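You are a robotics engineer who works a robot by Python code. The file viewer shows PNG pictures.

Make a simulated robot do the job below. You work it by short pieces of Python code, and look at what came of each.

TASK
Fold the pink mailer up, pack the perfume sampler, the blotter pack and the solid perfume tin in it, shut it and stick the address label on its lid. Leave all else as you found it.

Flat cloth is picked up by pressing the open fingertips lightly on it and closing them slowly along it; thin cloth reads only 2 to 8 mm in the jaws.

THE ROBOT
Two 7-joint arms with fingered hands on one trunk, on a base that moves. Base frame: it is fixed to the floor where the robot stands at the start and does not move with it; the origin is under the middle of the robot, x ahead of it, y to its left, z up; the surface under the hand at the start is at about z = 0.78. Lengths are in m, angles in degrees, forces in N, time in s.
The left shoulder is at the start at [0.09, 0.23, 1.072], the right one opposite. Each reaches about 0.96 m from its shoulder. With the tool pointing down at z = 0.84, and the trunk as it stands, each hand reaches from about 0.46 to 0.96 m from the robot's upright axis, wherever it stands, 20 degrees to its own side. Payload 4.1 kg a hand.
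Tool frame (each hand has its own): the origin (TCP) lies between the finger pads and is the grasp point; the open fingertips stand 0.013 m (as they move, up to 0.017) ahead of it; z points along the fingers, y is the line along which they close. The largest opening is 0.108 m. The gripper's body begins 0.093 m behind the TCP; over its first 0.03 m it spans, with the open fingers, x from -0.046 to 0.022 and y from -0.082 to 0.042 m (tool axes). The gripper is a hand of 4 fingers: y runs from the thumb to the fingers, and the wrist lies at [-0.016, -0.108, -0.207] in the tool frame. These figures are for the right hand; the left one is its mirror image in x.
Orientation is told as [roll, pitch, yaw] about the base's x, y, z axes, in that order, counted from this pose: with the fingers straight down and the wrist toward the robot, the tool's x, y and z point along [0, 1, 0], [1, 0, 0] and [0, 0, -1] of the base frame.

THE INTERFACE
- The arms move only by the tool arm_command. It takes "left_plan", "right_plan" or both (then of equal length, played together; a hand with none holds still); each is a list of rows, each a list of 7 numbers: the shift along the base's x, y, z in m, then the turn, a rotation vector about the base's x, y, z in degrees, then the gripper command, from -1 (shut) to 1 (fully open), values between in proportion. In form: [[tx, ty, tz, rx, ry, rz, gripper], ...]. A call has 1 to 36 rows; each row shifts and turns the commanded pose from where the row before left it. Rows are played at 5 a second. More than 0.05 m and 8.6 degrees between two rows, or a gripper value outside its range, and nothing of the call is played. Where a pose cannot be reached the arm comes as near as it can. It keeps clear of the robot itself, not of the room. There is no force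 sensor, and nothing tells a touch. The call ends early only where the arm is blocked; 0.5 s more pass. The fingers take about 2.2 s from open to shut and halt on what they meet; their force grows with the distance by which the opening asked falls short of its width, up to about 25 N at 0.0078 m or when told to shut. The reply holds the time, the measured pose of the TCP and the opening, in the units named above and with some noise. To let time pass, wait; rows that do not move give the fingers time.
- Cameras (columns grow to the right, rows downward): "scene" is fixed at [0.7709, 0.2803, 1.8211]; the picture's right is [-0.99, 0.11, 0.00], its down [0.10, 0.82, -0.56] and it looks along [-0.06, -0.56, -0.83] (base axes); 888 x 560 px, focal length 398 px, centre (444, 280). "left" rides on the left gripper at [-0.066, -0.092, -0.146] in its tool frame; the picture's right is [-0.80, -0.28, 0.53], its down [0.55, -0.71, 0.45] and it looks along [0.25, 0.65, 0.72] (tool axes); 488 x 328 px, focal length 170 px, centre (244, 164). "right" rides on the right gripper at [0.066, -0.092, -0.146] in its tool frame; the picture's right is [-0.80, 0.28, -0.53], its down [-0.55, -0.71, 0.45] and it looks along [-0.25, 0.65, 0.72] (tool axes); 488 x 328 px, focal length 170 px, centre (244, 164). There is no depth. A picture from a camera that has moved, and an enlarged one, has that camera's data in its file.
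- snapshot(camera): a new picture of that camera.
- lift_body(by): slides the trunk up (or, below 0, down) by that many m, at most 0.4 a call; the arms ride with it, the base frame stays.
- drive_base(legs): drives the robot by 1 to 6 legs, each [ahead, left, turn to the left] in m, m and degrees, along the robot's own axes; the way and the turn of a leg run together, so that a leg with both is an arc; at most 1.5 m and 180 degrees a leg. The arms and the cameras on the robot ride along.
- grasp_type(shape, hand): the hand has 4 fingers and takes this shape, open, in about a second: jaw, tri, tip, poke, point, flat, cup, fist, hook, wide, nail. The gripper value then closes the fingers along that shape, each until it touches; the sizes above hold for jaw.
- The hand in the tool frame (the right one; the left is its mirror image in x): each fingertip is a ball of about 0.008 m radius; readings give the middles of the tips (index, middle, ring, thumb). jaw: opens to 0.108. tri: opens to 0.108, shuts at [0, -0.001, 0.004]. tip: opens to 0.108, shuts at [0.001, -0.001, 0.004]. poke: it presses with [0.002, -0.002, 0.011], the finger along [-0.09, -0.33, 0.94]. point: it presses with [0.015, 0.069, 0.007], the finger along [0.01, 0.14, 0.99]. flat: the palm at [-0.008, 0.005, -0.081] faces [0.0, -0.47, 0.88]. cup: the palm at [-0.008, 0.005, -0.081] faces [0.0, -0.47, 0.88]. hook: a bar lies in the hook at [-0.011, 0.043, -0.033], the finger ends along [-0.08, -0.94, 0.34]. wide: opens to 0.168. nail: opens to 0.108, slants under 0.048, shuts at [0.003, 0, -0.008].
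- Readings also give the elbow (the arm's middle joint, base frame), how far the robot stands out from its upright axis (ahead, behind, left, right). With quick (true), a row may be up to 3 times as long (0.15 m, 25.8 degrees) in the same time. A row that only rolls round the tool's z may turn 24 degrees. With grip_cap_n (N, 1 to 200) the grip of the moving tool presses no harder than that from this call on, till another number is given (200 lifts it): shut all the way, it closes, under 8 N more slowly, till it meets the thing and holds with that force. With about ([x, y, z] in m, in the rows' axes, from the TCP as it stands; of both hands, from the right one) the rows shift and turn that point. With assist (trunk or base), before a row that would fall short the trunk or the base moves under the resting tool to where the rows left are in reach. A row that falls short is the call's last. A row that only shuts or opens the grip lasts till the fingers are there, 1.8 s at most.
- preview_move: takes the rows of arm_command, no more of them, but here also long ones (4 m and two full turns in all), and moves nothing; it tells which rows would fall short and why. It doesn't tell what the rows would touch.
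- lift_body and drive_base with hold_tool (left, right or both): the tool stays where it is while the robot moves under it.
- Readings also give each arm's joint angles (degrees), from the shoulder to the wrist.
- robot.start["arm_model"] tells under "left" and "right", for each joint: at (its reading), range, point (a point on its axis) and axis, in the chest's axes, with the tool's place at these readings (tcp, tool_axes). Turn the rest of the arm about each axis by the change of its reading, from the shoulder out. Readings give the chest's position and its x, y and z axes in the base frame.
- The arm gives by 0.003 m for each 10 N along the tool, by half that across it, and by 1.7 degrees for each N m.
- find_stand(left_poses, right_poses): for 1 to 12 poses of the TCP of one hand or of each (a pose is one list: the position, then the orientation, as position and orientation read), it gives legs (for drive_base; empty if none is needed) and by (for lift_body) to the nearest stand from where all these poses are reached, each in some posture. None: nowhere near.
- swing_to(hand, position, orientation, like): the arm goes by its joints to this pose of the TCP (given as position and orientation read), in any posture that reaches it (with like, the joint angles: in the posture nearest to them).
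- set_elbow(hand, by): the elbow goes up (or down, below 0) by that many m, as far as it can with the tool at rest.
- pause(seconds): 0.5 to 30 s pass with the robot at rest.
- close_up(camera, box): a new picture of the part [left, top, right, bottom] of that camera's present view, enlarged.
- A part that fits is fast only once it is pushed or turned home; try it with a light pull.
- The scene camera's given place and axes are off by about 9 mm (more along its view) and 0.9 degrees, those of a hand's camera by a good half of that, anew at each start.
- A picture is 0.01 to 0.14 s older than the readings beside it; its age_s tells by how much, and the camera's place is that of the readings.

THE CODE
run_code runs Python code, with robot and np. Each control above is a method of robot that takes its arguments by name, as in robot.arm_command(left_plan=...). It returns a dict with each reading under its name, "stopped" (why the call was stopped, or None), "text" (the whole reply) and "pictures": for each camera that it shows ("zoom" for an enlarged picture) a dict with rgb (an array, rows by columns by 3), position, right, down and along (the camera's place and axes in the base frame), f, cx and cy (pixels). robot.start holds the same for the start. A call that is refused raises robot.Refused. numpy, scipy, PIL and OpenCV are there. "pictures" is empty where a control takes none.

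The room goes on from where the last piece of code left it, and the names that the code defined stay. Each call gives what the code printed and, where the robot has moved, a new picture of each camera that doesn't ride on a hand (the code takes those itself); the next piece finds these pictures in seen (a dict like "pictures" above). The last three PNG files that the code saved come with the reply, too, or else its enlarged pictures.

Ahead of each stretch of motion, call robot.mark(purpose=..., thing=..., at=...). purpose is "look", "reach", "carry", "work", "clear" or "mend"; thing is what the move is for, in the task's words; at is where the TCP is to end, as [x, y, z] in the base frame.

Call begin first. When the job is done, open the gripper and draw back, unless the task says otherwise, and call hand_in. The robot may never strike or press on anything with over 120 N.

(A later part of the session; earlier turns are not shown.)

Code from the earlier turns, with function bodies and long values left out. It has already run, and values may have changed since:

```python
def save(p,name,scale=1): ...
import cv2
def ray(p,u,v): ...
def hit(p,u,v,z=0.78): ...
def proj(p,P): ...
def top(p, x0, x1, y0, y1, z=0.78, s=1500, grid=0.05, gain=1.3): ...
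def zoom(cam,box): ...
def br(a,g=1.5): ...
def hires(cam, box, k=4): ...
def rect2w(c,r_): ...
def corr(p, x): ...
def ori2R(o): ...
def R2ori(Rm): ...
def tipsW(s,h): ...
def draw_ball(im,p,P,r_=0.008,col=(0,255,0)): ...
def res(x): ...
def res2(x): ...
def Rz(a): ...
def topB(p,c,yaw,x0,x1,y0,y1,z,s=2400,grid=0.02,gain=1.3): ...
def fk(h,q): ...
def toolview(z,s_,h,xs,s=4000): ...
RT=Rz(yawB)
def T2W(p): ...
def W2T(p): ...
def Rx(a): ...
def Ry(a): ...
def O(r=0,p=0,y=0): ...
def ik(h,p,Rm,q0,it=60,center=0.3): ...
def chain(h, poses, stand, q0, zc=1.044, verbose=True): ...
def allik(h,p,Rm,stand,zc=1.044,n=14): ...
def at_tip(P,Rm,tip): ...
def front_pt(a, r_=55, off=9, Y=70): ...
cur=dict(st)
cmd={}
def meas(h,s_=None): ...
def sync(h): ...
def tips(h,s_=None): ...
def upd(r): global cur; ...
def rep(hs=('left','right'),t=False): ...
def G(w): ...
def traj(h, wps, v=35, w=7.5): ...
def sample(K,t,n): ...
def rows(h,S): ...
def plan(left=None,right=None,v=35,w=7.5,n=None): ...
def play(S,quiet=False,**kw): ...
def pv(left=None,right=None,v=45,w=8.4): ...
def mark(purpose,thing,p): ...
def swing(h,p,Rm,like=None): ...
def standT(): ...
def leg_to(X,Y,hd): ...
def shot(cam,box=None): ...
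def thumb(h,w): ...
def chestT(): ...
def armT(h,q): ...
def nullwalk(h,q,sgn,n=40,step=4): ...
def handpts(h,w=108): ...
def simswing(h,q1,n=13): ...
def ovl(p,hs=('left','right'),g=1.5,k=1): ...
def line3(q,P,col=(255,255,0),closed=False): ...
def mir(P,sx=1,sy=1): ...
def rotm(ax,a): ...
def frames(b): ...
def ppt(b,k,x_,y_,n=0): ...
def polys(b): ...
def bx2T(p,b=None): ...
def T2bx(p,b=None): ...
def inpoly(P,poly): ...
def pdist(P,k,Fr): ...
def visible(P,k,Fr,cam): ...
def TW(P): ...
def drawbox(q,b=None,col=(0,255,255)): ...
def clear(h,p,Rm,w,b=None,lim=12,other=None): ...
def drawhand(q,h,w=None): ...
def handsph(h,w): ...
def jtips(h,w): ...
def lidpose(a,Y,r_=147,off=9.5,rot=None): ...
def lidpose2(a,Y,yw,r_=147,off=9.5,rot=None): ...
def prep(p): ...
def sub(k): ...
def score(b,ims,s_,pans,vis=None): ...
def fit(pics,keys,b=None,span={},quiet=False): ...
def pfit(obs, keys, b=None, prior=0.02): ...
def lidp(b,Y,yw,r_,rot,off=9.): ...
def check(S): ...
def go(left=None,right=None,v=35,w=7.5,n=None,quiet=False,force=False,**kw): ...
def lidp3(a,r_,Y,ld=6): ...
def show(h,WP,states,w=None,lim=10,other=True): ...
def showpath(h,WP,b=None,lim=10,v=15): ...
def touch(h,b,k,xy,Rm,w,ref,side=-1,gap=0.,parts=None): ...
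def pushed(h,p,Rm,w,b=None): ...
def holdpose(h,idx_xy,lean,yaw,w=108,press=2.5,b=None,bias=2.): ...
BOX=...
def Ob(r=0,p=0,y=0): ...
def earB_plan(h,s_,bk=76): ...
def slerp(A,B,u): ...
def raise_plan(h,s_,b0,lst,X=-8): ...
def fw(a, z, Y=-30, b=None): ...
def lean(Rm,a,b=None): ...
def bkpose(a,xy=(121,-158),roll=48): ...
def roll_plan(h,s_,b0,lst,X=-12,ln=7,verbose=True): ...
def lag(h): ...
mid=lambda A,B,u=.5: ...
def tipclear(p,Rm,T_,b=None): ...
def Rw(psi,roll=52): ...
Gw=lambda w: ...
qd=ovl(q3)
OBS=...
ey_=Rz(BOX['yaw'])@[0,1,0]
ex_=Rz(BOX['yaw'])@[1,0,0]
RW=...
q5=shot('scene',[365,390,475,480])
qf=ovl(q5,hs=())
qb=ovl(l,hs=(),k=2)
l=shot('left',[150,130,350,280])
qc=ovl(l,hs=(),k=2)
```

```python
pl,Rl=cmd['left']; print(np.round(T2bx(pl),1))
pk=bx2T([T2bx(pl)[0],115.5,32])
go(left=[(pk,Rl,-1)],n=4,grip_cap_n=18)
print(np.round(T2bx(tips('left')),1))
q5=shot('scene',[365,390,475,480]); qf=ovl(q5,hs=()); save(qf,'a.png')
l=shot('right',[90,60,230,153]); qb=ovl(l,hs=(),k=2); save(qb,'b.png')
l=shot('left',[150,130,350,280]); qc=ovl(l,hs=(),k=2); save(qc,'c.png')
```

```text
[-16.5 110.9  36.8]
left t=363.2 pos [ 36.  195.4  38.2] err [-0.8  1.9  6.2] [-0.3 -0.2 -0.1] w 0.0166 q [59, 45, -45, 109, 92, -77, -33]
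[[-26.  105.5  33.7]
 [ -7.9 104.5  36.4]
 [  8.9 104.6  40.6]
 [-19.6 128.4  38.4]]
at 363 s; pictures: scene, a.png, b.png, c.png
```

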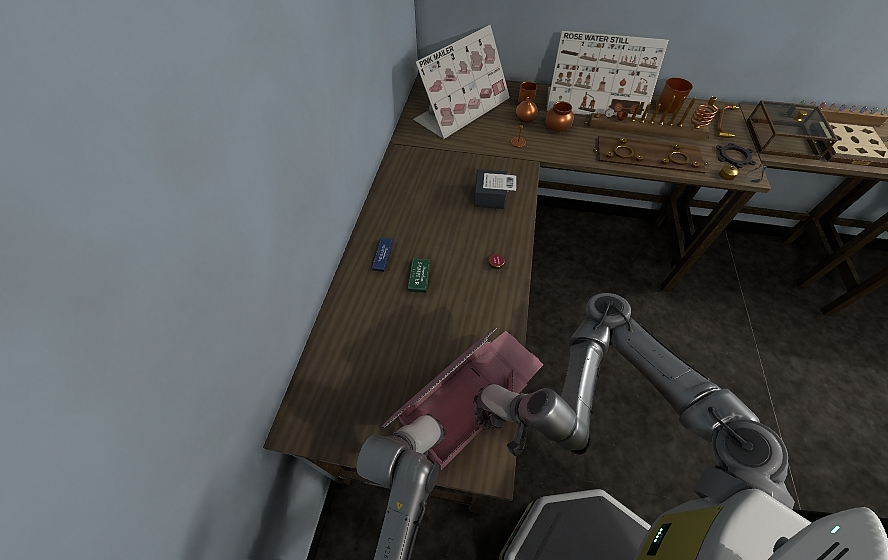

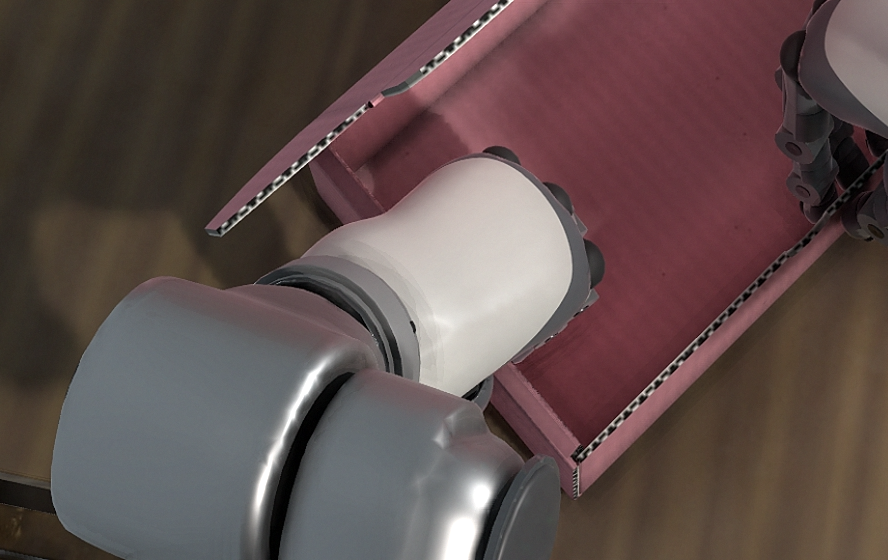

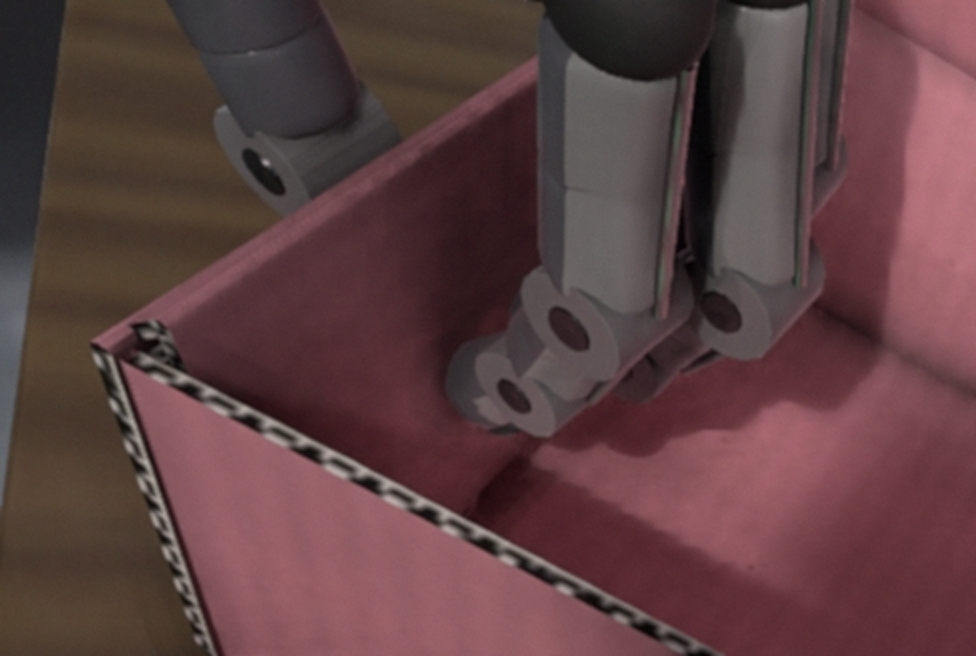

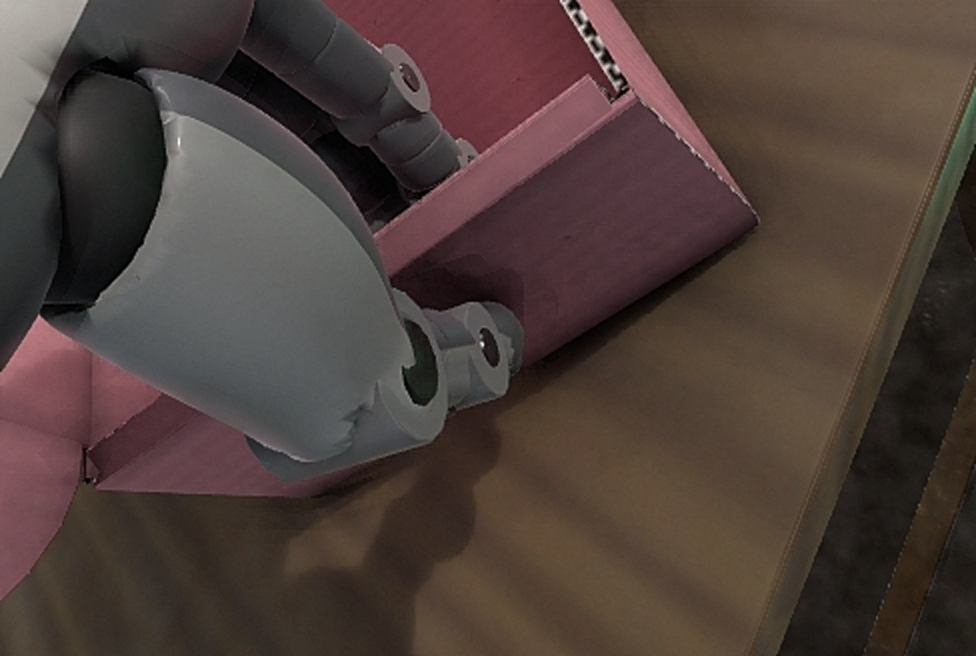

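```python
l=shot('right',[95,95,140,125]); qb=ovl(l,hs=(),k=2); save(qb,'a.png')
l=shot('left',[255,135,300,165]); qc=ovl(l,hs=(),k=2); save(qc,'b.png')
q5=shot('scene',[385,400,425,430]); qf=ovl(q5,hs=()); save(qf,'c.png')
```

```text
at 363 s; pictures: a.png, b.png, c.png
```

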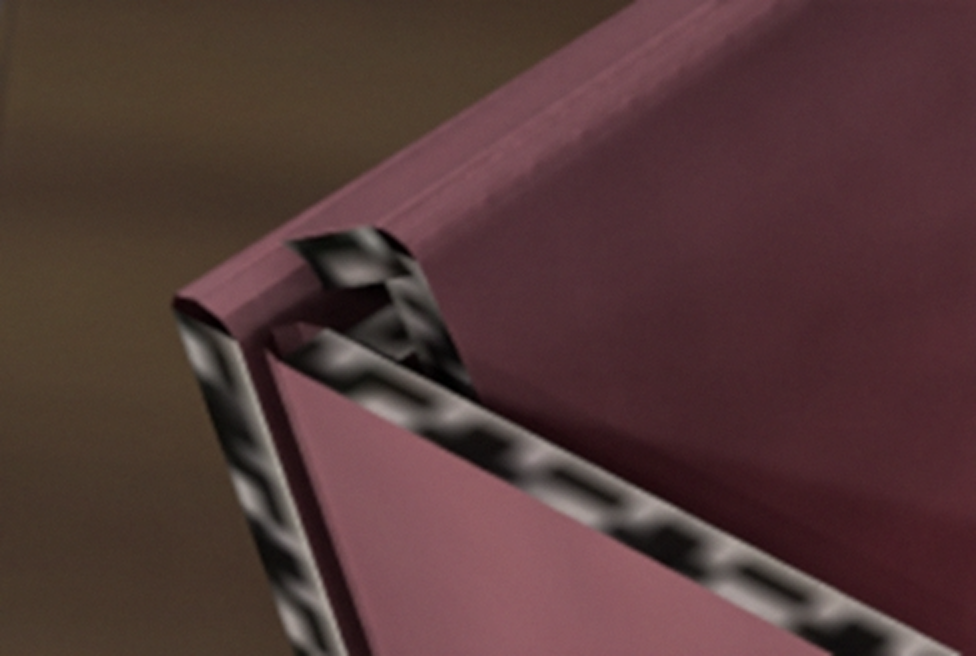

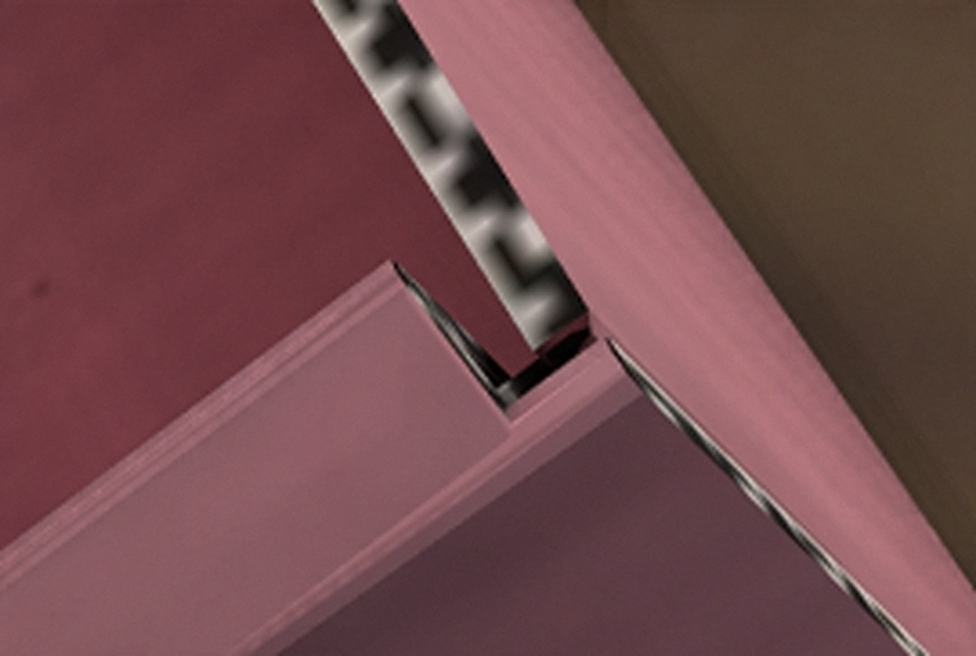

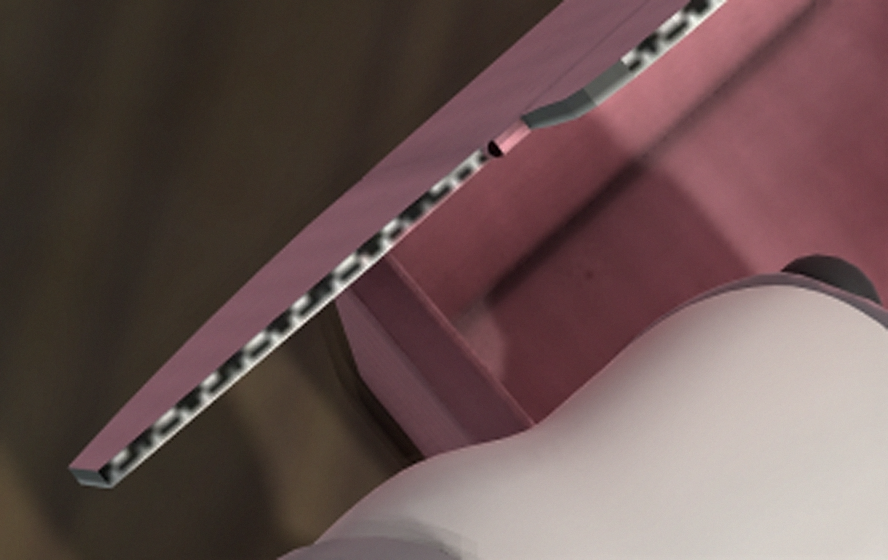

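```python
def jac(q,pB):
    f=lambda p: proj(q,T2W(bx2T(p)))
    return np.stack([f(np.array(pB)+d)-f(np.array(pB,float)) for d in([0,-1.,0],[0,0,1.])],1)
for q_,v in[(qb,(88,-14)),(qc,(397-512,280-422))]:
    a=np.linalg.solve(jac(q_,[-73.7,118,73]),v); print(np.round(a,1),np.degrees(np.arctan2(a[0],a[1])))
```

```text
[4.4 3.6] 50.911644407614936
[4.3 5. ] 40.69335282434464
at 363 s; pictures: none, as the robot has not moved
```

```python
l=shot('left',[150,215,240,275]); qc=ovl(l,hs=(),k=2,g=2); save(drawbox(ovl(l,hs=(),k=2,g=2),dict(BOX,sideL=90,stripL=47,innerL=133)),'a.png'); save(qc,'b.png')
l=shot('right'); save(drawbox(ovl(l,hs=(),k=2),dict(BOX,sideL=90,stripL=47,innerL=133)),'c.png')
```

```text
at 363 s; pictures: a.png, b.png, c.png
```

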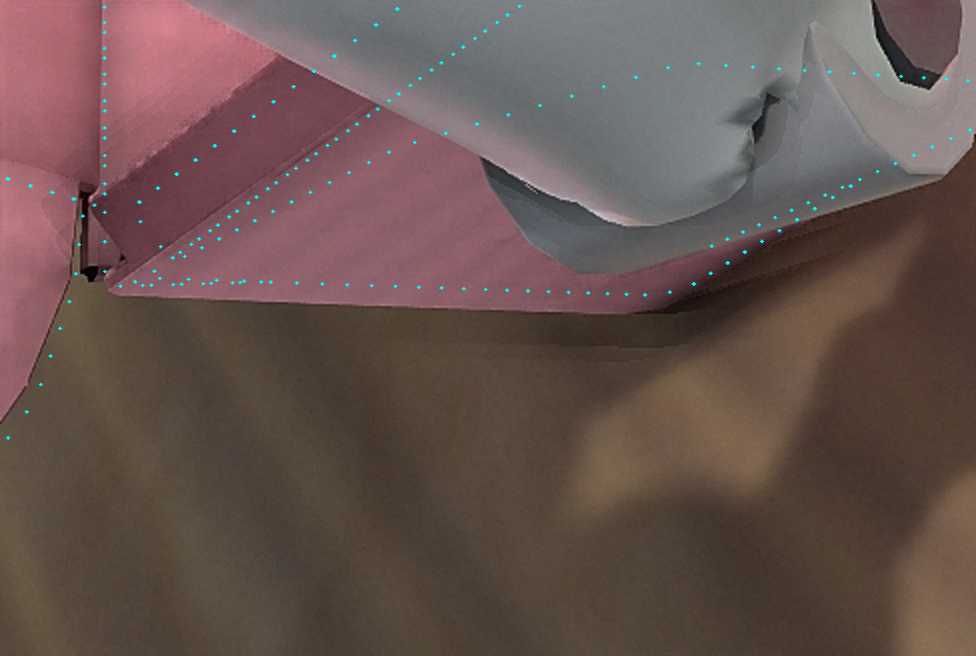

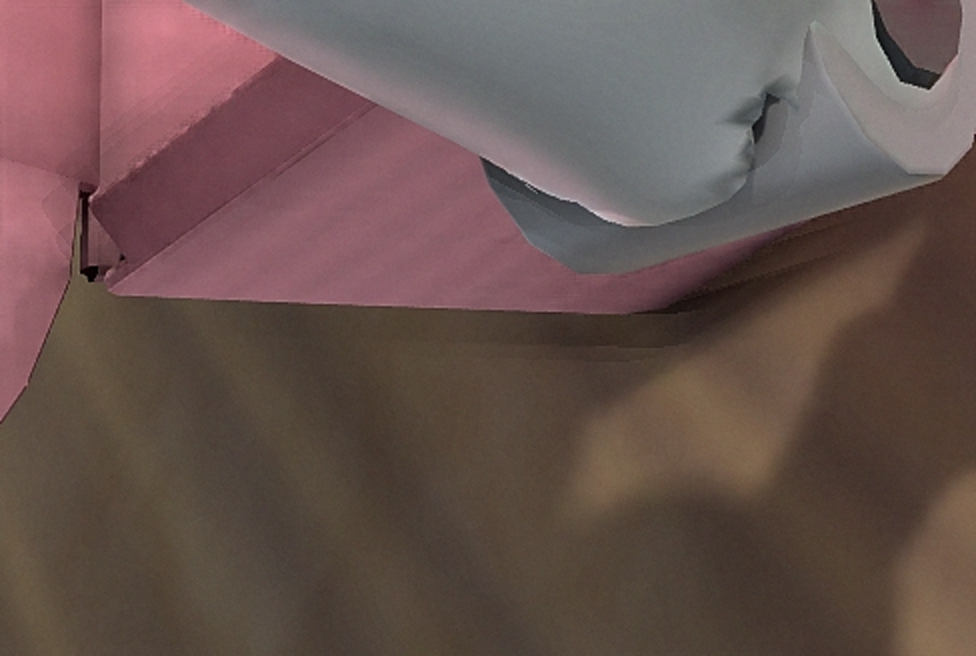

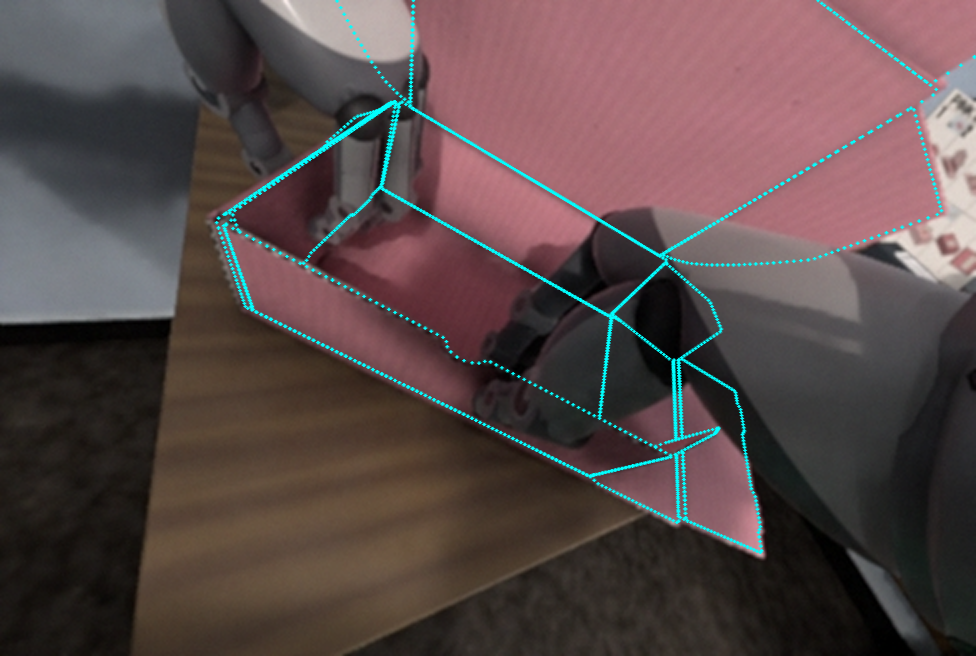

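```python
BOX.update(sideL=89.5,stripL=47,innerL=131,earFL=89,earBL=89)
q3=shot('scene',[475,330,515,370]); qd=ovl(q3,hs=(),g=2); save(qd,'a.png')
l=shot('right',[195,40,315,160]); qb=ovl(l,hs=(),k=2); save(qb,'b.png')
save(drawbox(ovl(l,hs=(),k=2)),'c.png')
```

```text
at 363 s; pictures: a.png, b.png, c.png
```

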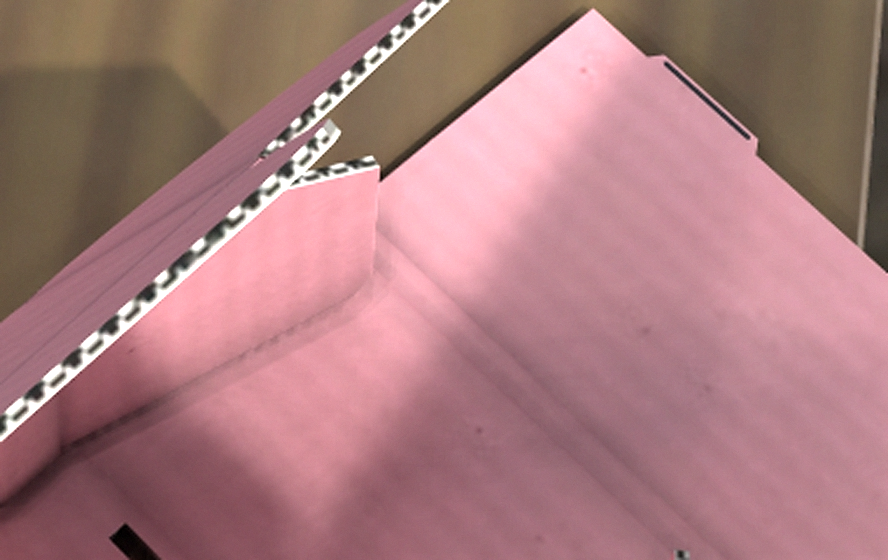

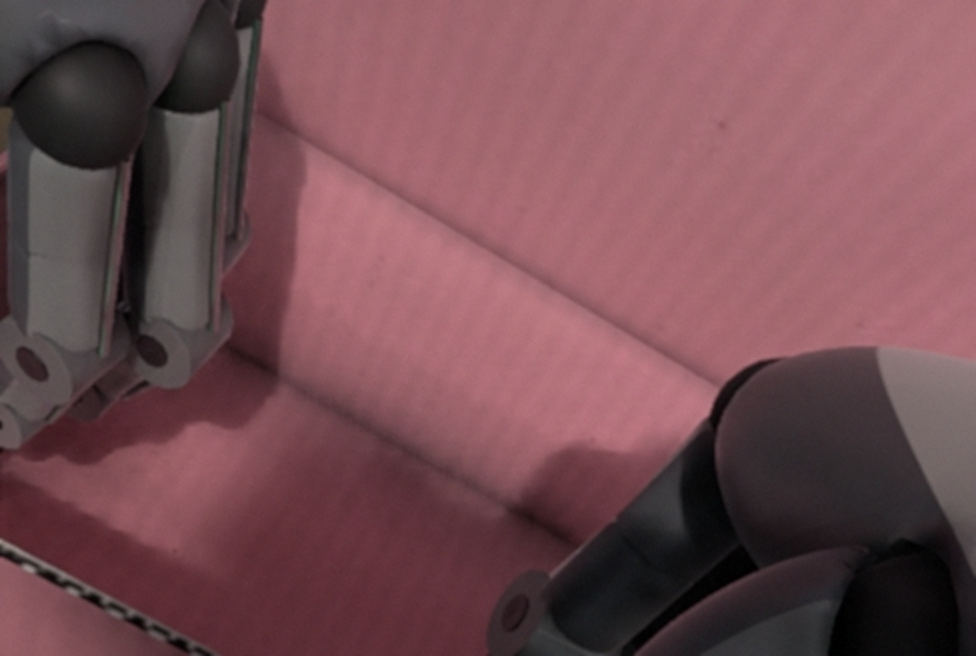

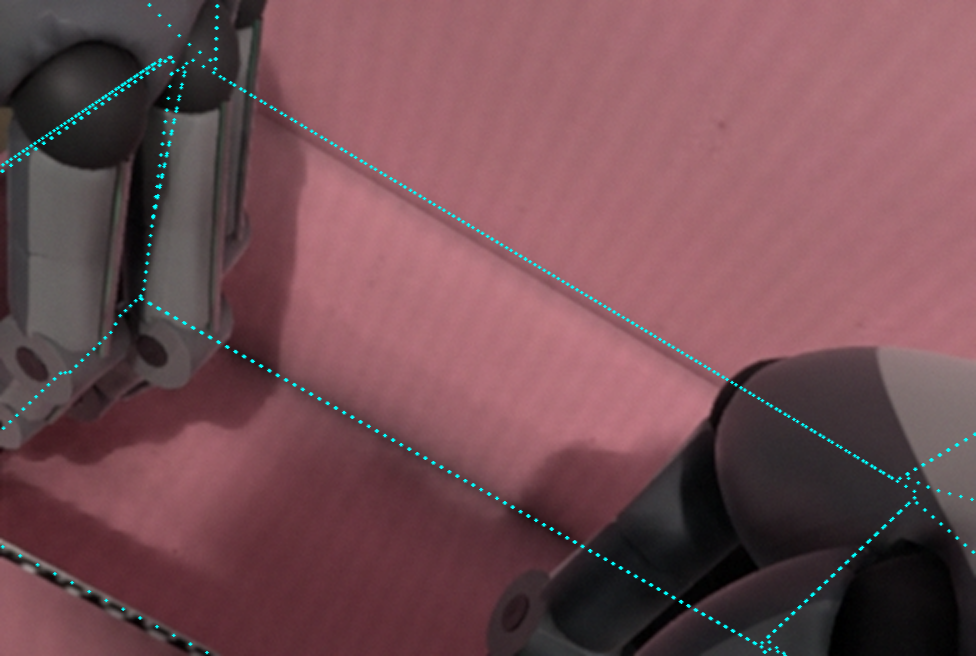

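```python
for a in(80,82,84,86,88,90):
    b=dict(BOX,back=a); u=proj(qd,T2W(ppt(b,'earBR',129.2,-189.5)))-proj(qd,T2W(ppt(b,'earBR',85,-189.5)))
    c1=proj(qb,T2W(ppt(b,'back',147.5,40))); c2=proj(qb,T2W(ppt(b,'back',147.5,-40)))
    print(a,np.round(u,1),np.round(np.interp(500,[c1[0],c2[0]],[c1[1],c2[1]]),1))
print('seen',(6,-105),257)
```

```text
80 [  -7.9 -120. ] 239.8
82 [  -2.1 -115.1] 243.5
84 [   3.7 -110.1] 247.7
86 [   9.6 -105. ] 252.3
88 [ 15.4 -99.7] 257.3
90 [ 21.2 -94.2] 262.8
seen (6, -105) 257
at 363 s; pictures: none, as the robot has not moved
```

```python
BOX.update(back=86,lid=23)
l=shot('right',[140,105,200,145]); qb=ovl(l,hs=(),k=2,g=2.5); save(qb,'a.png')
qq=drawbox(ovl(l,hs=(),k=2,g=2.5))
for a_,b_ in[((-54,112.5,0),(-27,112.5,0)),((-54,115.5,0),(-27,115.5,0))]:
    cv2.line(qq['rgb'],tuple(np.round(proj(qq,T2W(bx2T(a_)))).astype(int).tolist()),tuple(np.round(proj(qq,T2W(bx2T(b_)))).astype(int).tolist()),(255,255,0),1)
save(qq,'b.png')
```

```text
at 363 s; pictures: a.png, b.png
```

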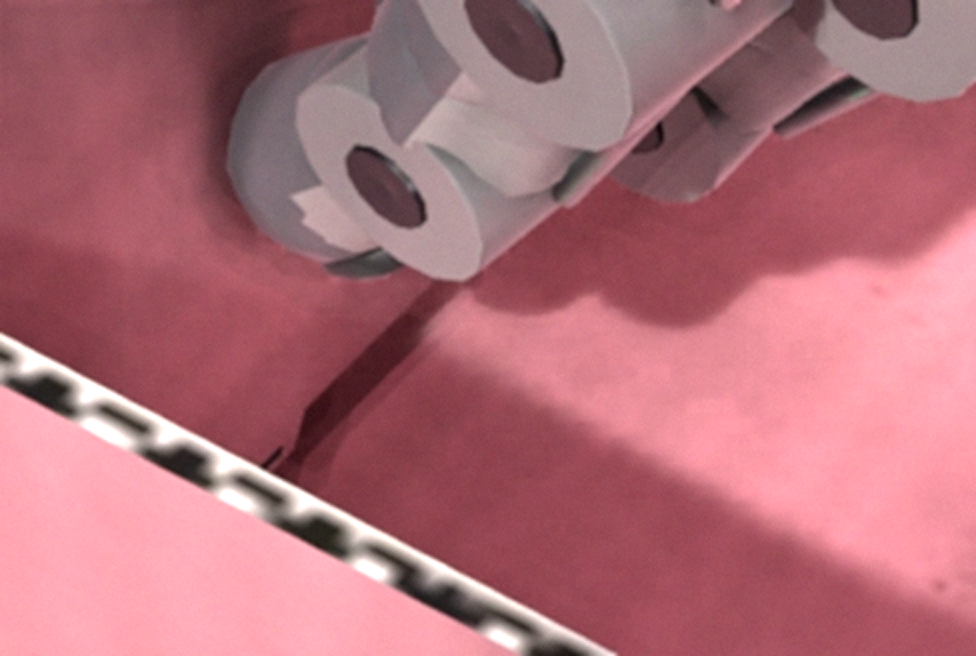

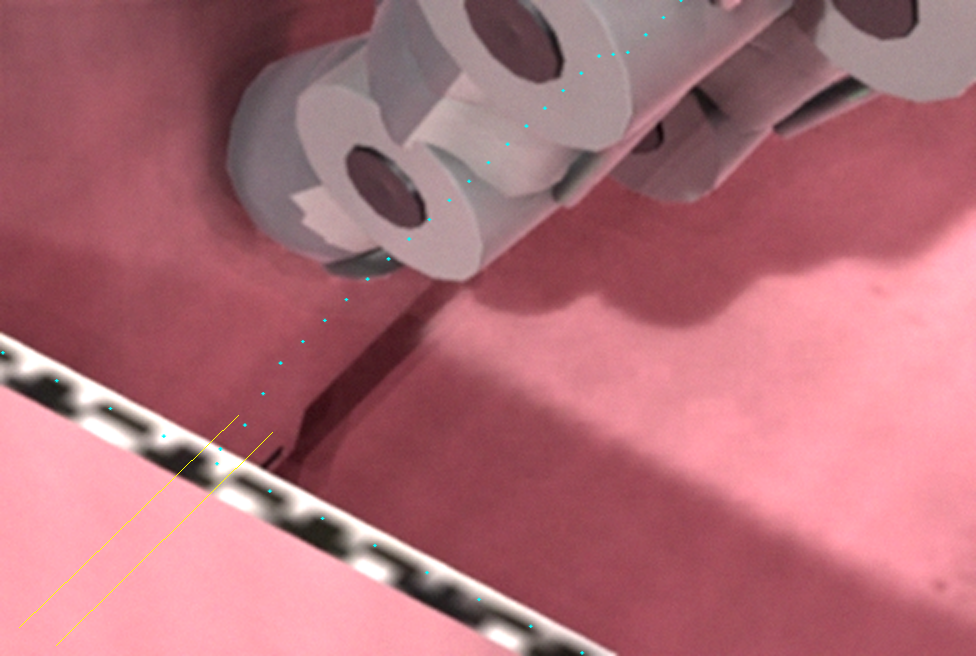

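```python
wv=24; RP_=Ob(8,-33,0); ti=jtips('right',wv)
def ppose(z,X=-60,Y=114.): return at_tip(bx2T([X,Y,z]),RP_,ti[0])
pr,Rr=cmd['right']
print(np.round(T2bx(ppose(81)+ti@RP_.T),1))
WPr=[(pr-3*ex_+[0,0,44],Rr,G(wv+4)),(bx2T([-84,40,104]),slerp(Rr,RP_,0.6),G(wv)),(ppose(104,-64,108),RP_,G(wv)),(ppose(88),RP_,G(wv))]
showpath('right',WPr,lim=8)
print(clear('right',ppose(80),RP_,wv,other=(*meas('left'),7)))
pv(right=WPr)
q_=chain('right',[(str(i),w_[0],w_[1]) for i,w_ in enumerate(WPr)],standT(),cur['right_joint angles'])
print(np.round(W2T(cur['left_elbow'])) if 'left_elbow' in cur else [k for k in cur])
```

```text
[[-60.  114.   81. ]
 [-58.5  95.1  79.4]
 [-58.8  76.9  79.8]
 [-93.7 104.1  59.3]]
0 [-93. 113.  60.] thumb/front 1
1 [-93. 114.  75.] thumb/front 7
6 [-67. 164. 102.] index/OTHER index 33
7 [-60. 176. 103.] index/OTHER index 23
8 [-51. 187. 101.] index/OTHER index 14
9 [-42. 198.  99.] index/OTHER palm 9
10 [-33. 210.  97.] middle/OTHER palm 6
11 [-25. 219.  93.] middle/OTHER palm 3
12 [-19. 221.  80.] thumb/front 7, index/stripL 6, index/innerL 6, middle/OTHER palm 1
thumb/front 8, index/earFL 5, index/sideL 4, index/stripL -2, index/innerL -2, middle/OTHER palm 2
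7 rows: every row is in reach
right fingertips at the last pose, as now bent (base frame): [[0.763, 0.119, 0.863], [0.748, 0.107, 0.861], [0.734, 0.097, 0.862], [0.75, 0.123, 0.855]]
0          [ 82  52 -78 140  51 -90 119] err 0.000 0.0 margin 3 elbow [-360 -175  300] wrist [-207  131  294]
1          [  79   33  -82  139   27 -113  122] err 0.002 0.4 margin 2 elbow [-277 -103  238] wrist [-226  233  260]
2          [  48    6  -66  120  -25 -113   75] err 0.007 1.9 margin 2 elbow [-303   41   14] wrist [-215  301  207]
3          [ 26 -12 -51 114 -47 -94  50] err 0.000 0.0 margin 11 elbow [-381  178  -66] wrist [-208  304  191]
[ 18. 604. 168.]
at 363 s; pictures: scene
```

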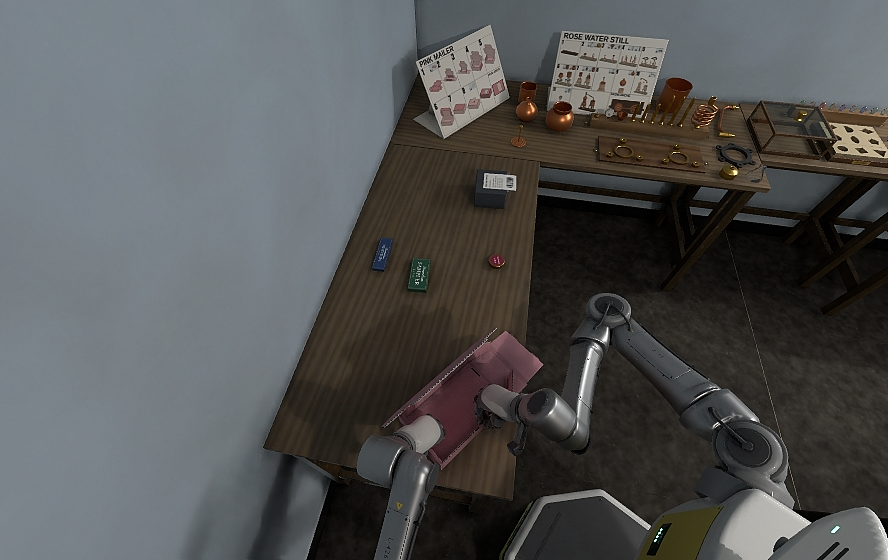

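```python
wv=26; RP_=Ob(10,-48,6); ti=jtips('right',wv)
print(np.round(T2bx(ppose(81)+ti@RP_.T),1))
WPr=[(pr-3*ex_+[0,0,42],slerp(Rr,RP_,0.05),G(wv+4)),(bx2T([-86,40,102]),slerp(Rr,RP_,0.65),G(wv)),(ppose(106,-68,104),RP_,G(wv)),(ppose(89),RP_,G(wv))]
showpath('right',WPr,lim=8)
print(clear('right',ppose(80),RP_,wv,other=(*meas('left'),7)))
pv(right=WPr)
q_=chain('right',[(str(i),w_[0],w_[1]) for i,w_ in enumerate(WPr)],standT(),cur['right_joint angles'])
for h,(p_,R_) in(('left',meas('left')),('right',(ppose(80),RP_))): print(h,'cam',np.round(T2bx(p_+R_@[66*(1 if h=='right' else -1),-92,-146])),'wrist',np.round(T2bx(p_+R_@[0,-108,-207])))
```

```text
[[-60.  114.   81. ]
 [-55.7  95.5  79.4]
 [-53.7  77.4  79.3]
 [-86.7 101.1  49.6]]
0 [-93. 113.  60.] thumb/front 2
1 [-93. 114.  74.] thumb/front 7
6 [-69. 165. 100.] index/OTHER index 33
7 [-61. 177. 101.] index/OTHER index 24
8 [-52. 187.  99.] index/OTHER index 17
9 [-43. 198.  96.] index/OTHER index 14
10 [-34. 209.  94.] middle/OTHER palm 11
11 [-26. 215.  87.] thumb/front 6, middle/OTHER palm 8
12 [-17. 218.  75.] thumb/front 1, index/stripL 7, index/innerL 7, ring/OTHER index 6
thumb/front 1, index/earFL 6, index/sideL 4, index/stripL -2, index/innerL -2, middle/OTHER index 7
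9 rows: every row is in reach
right fingertips at the last pose, as now bent (base frame): [[0.764, 0.117, 0.86], [0.751, 0.103, 0.858], [0.738, 0.091, 0.858], [0.752, 0.118, 0.849]]
0          [ 80  51 -78 141  47 -92 119] err 0.000 0.0 margin 2 elbow [-359 -175  288] wrist [-214  136  288]
1          [  36    7  -55  132  -27 -108   59] err 0.000 0.0 margin 7 elbow [-363   47  -38] wrist [-258  233  220]
2          [ 21  -3 -56 119 -52 -77  54] err 0.000 0.0 margin 20 elbow [-429  132  -90] wrist [-248  281  146]
3          [ 21  -2 -56 116 -53 -75  58] err 0.000 0.0 margin 21 elbow [-430  128  -91] wrist [-235  284  129]
left cam [-98. 201. 182.] wrist [-38. 213. 250.]
right cam [-255.  124.  102.] wrist [-293.   44.  122.]
at 363 s; pictures: scene
```

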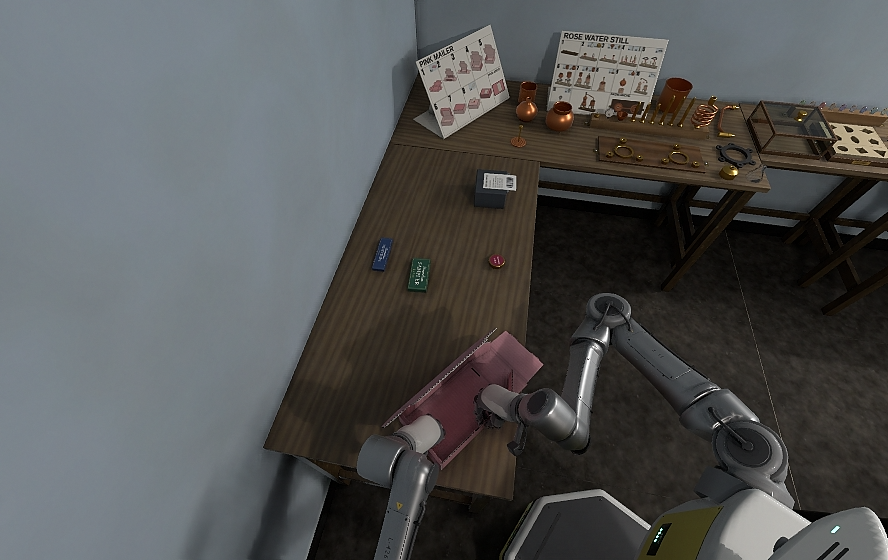

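```python
wv=26; RP_=Ob(10,-48,0); ti=jtips('right',wv)
WPr=[(pr-3*ex_+[0,0,42],slerp(Rr,RP_,0.05),G(wv+4)),(bx2T([-86,40,102]),slerp(Rr,RP_,0.6),G(wv)),(ppose(106,-68,104),RP_,G(wv)),(ppose(89),RP_,G(wv))]
S=plan(right=WPr,v=25); print(check(S))
mark('reach','fold of the left side wall of the pink mailer',WPr[-1][0])
go(right=[(pr,Rr,G(26))],n=1,quiet=True)
go(right=WPr,v=25)
print(np.round(T2bx(tips('left')),1),np.round(T2bx(tips('right')),1))
q5=shot('scene',[400,410,480,480]); qf=ovl(q5); save(qf,'a.png')
l=shot('right',[170,110,330,250]); qb=ovl(l,k=2); save(qb,'b.png')
l=shot('left',[190,90,350,230]); qc=ovl(l,k=2); save(qc,'c.png')
```

```text
True
right t=367.3 pos [-17.  221.8  76.1] err [0.4 2.4 0.8] [-0.1 -0.1  0.1] w 0.0271 q [113, 8, -126, 129, 30, -115, 168]
[[-26.2 107.3  32.9]
 [ -8.6 106.8  36.3]
 [  9.  107.4  40. ]
 [-18.  128.4  36. ]] [[-61.  116.4  89.7]
 [-58.5  97.3  87.3]
 [-59.   79.4  88. ]
 [-89.3 106.1  57.8]]
at 367 s; pictures: scene, a.png, b.png, c.png
```

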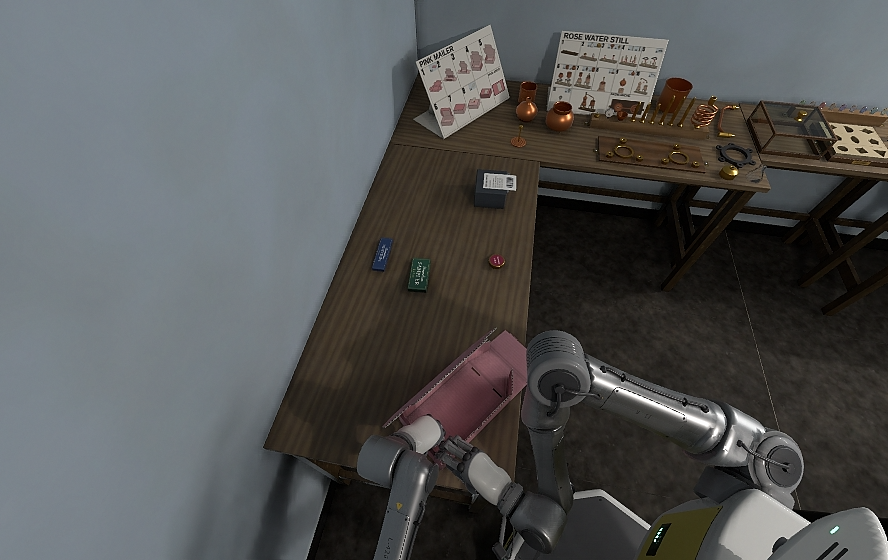

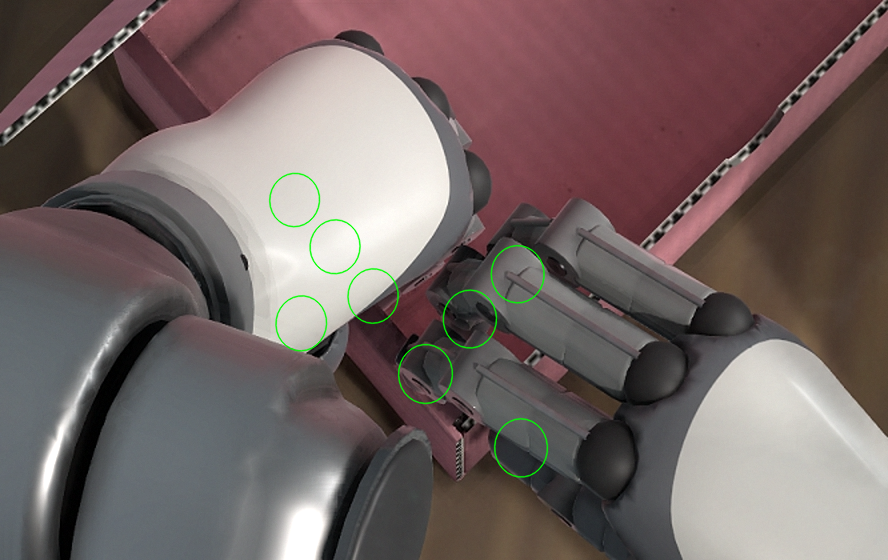

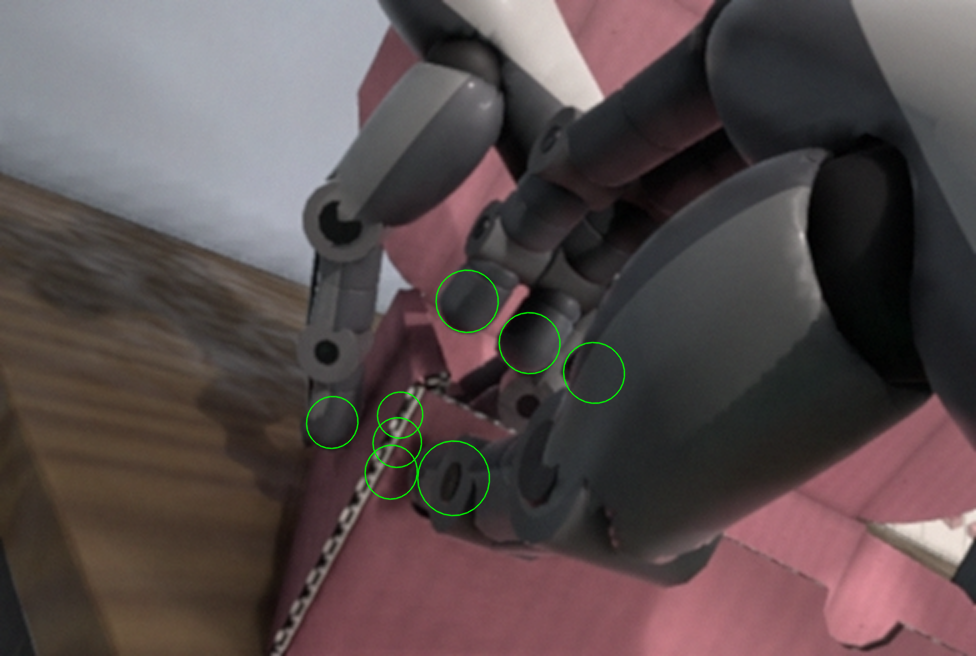

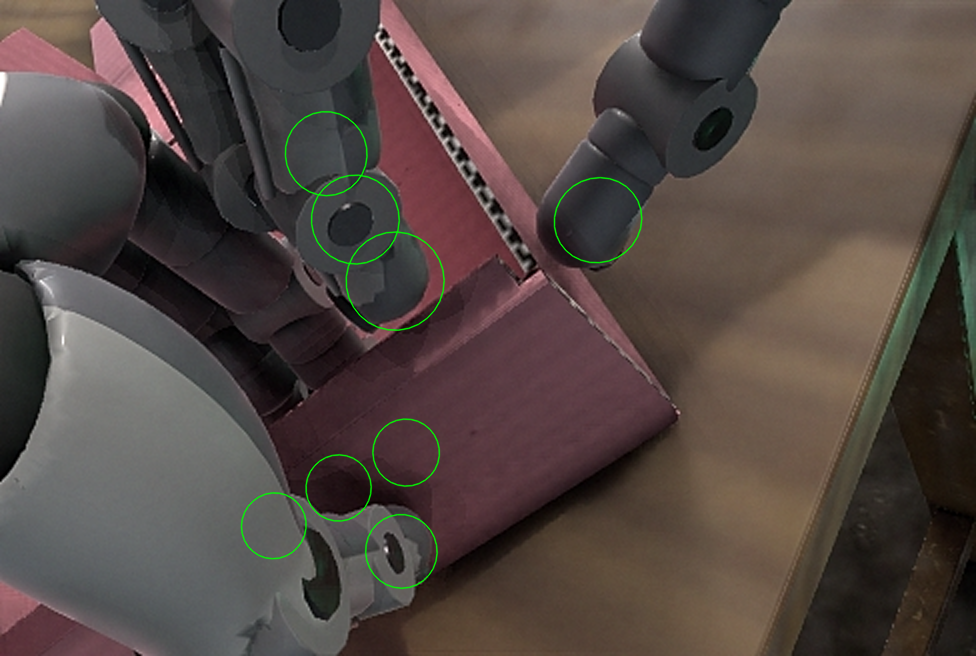

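```python
l=shot('right',[225,165,265,205]); qb=ovl(l,k=2,g=2.2); save(qb,'a.png')
def hitX(q,uv,X):
    o=T2bx(W2T(q['position'])); d=q['along']+q['right']*(uv[0]-q['cx'])/q['f']+q['down']*(uv[1]-q['cy'])/q['f']; d=Rz(BOX['yaw']).T@RT.T@d
    return o+d*(X-o[0])/d[0]
```

```text
at 367 s; pictures: a.png
```

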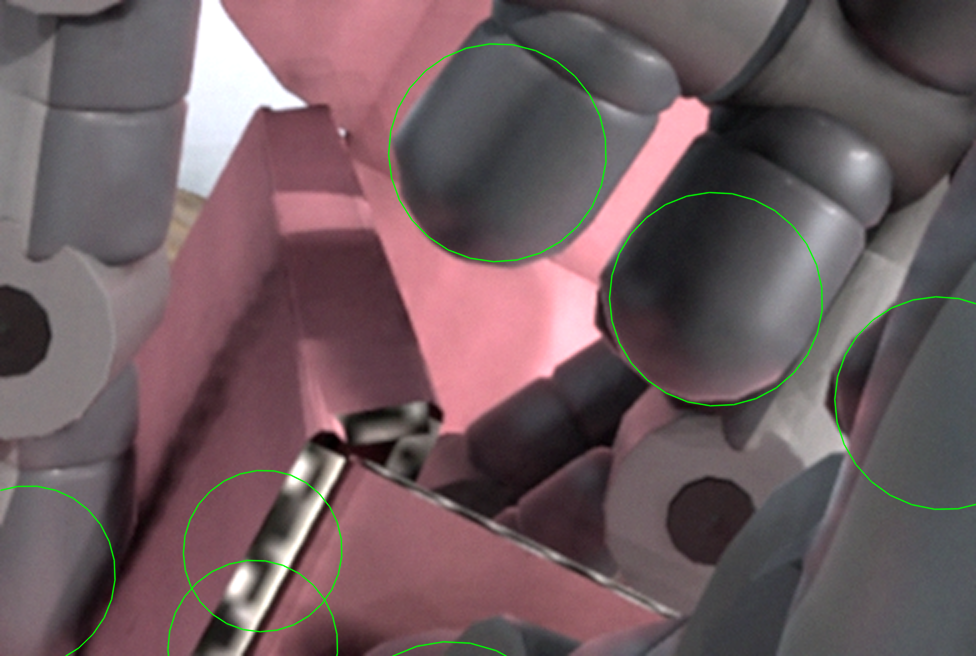

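```python
for nm,uv,X in[('apex front',(428,408),-73.6),('apex back',(326,108),73.6),('side top front',(326,440),-78),('side top back',(262,112),76),('index',(497,155),-61)]: print(nm,np.round(hitX(qb,uv,X),1))
```

```text
apex front [-73.6 114.6  73.9]
apex back [ 73.6 115.4  73.9]
side top front [-78.  120.2  70. ]
side top back [ 76.  121.7  69.8]
index [-61.  116.3  89.5]
at 367 s; pictures: none, as the robot has not moved
```

```python
pl,Rl=cmd['left']; tt=jtips('left',5)[3]
Rl2=Rz(BOX['yaw'])@Rx(4)@Rz(-BOX['yaw'])@Rl
pl2=pl+Rl@tt-Rl2@tt+[0,0,1.5]
print(np.round(T2bx(pl2+Rl2@jtips('left',5)[0])-T2bx(pl+Rl@jtips('left',5)[0]),1))
mark('work','fold of the left side wall of the pink mailer',ppose(73,-60,113))
go(left=[(pl2,Rl2,-1)],n=1,grip_cap_n=8)
go(right=[(ppose(82,-60,113),RP_,G(wv),7),(ppose(73,-60,113),RP_,G(wv),3)],grip_cap_n=200)
print(np.round(T2bx(tips('left')),1),np.round(T2bx(tips('right')),1))
l=shot('right',[205,145,285,225]); qb=ovl(l,k=2,g=2.2,hs=()); save(qb,'a.png')
l=shot('left',[190,90,350,230]); qc=ovl(l,k=2,hs=()); save(qc,'c.png')
```

```text
[ 0.   0.3 -0. ]
left t=368.0 pos [ 36.8 194.5  36.7] err [0.1 1.1 4. ] [-0.   0.2 -0.3] w 0.0145 q [61, 44, -47, 109, 90, -79, -31]
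right t=369.5 pos [-18.1 220.7  62.9] err [-0.1  2.1  3.6] [-0.1 -0.7 -0.1] w 0.0277 q [112, 7, -128, 128, 30, -116, 170]
[[-27.7 106.7  31.5]
 [ -9.  105.5  34.4]
 [  8.4 105.3  38.5]
 [-18.4 129.3  36.5]] [[-58.7 114.9  78.2]
 [-58.9  95.7  74.2]
 [-59.4  77.7  74.8]
 [-89.4 104.6  44.5]]
at 370 s; pictures: scene, a.png, c.png
```

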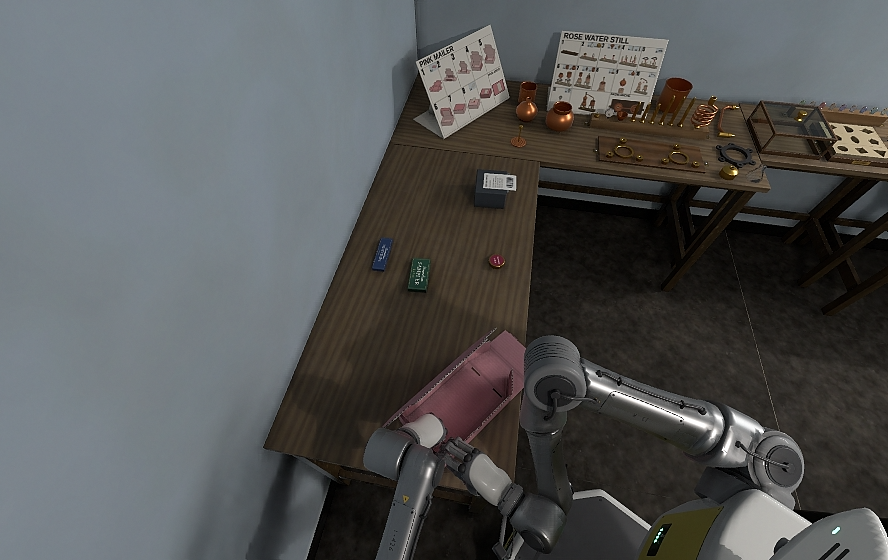

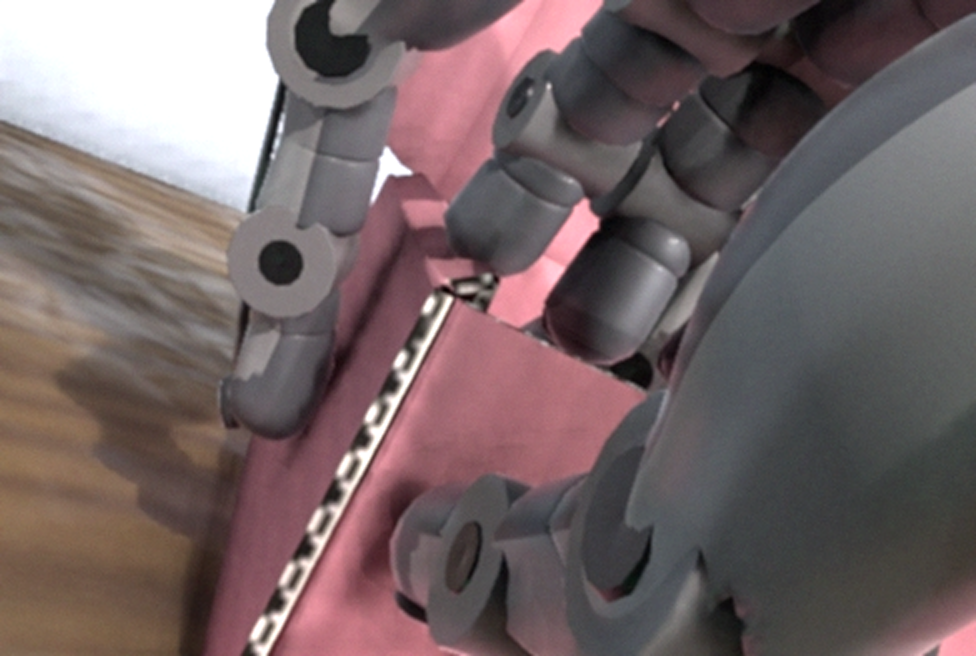

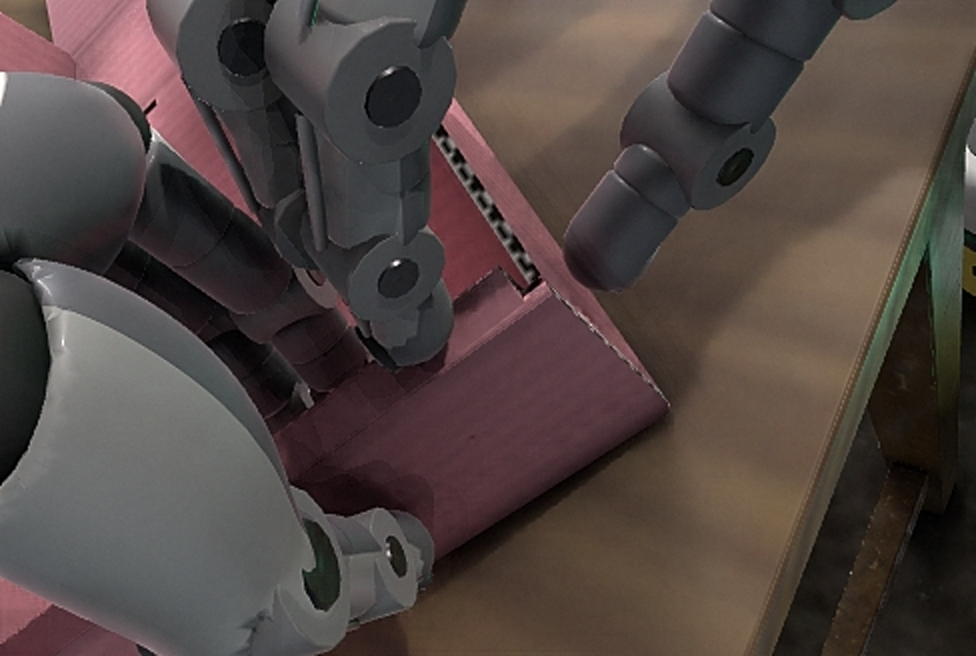

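```python
go(left=[(pl2+[0,0,1],Rl2,G(9))],right=[(ppose(71,-57.5,113),RP_,G(wv))],n=2,grip_cap_n=200,quiet=True)
go(right=[(ppose(65,-57.5,113),RP_,G(wv),3)])
print(np.round(T2bx(tips('left')),1),np.round(T2bx(tips('right')),1))
l=shot('right',[205,145,285,225]); qb=ovl(l,k=2,g=2.2,hs=()); save(qb,'a.png')
l=shot('left',[190,90,350,230]); qc=ovl(l,k=2,hs=()); save(qc,'c.png')
```

```text
right t=372.2 pos [-16.6 220.8  58.5] err [-0.6  3.6  7.2] [-0.2 -1.4  0.1] w 0.0273 q [111, 7, -128, 127, 29, -117, 170]
[[-25.3 105.9  29.6]
 [ -8.4 105.   30.8]
 [  8.2 105.2  36.9]
 [-17.4 128.3  32.6]] [[-55.7 115.3  77.1]
 [-57.9  95.5  70.6]
 [-60.6  79.5  68.3]
 [-84.6 105.9  43.1]]
at 372 s; pictures: scene, a.png, c.png
```

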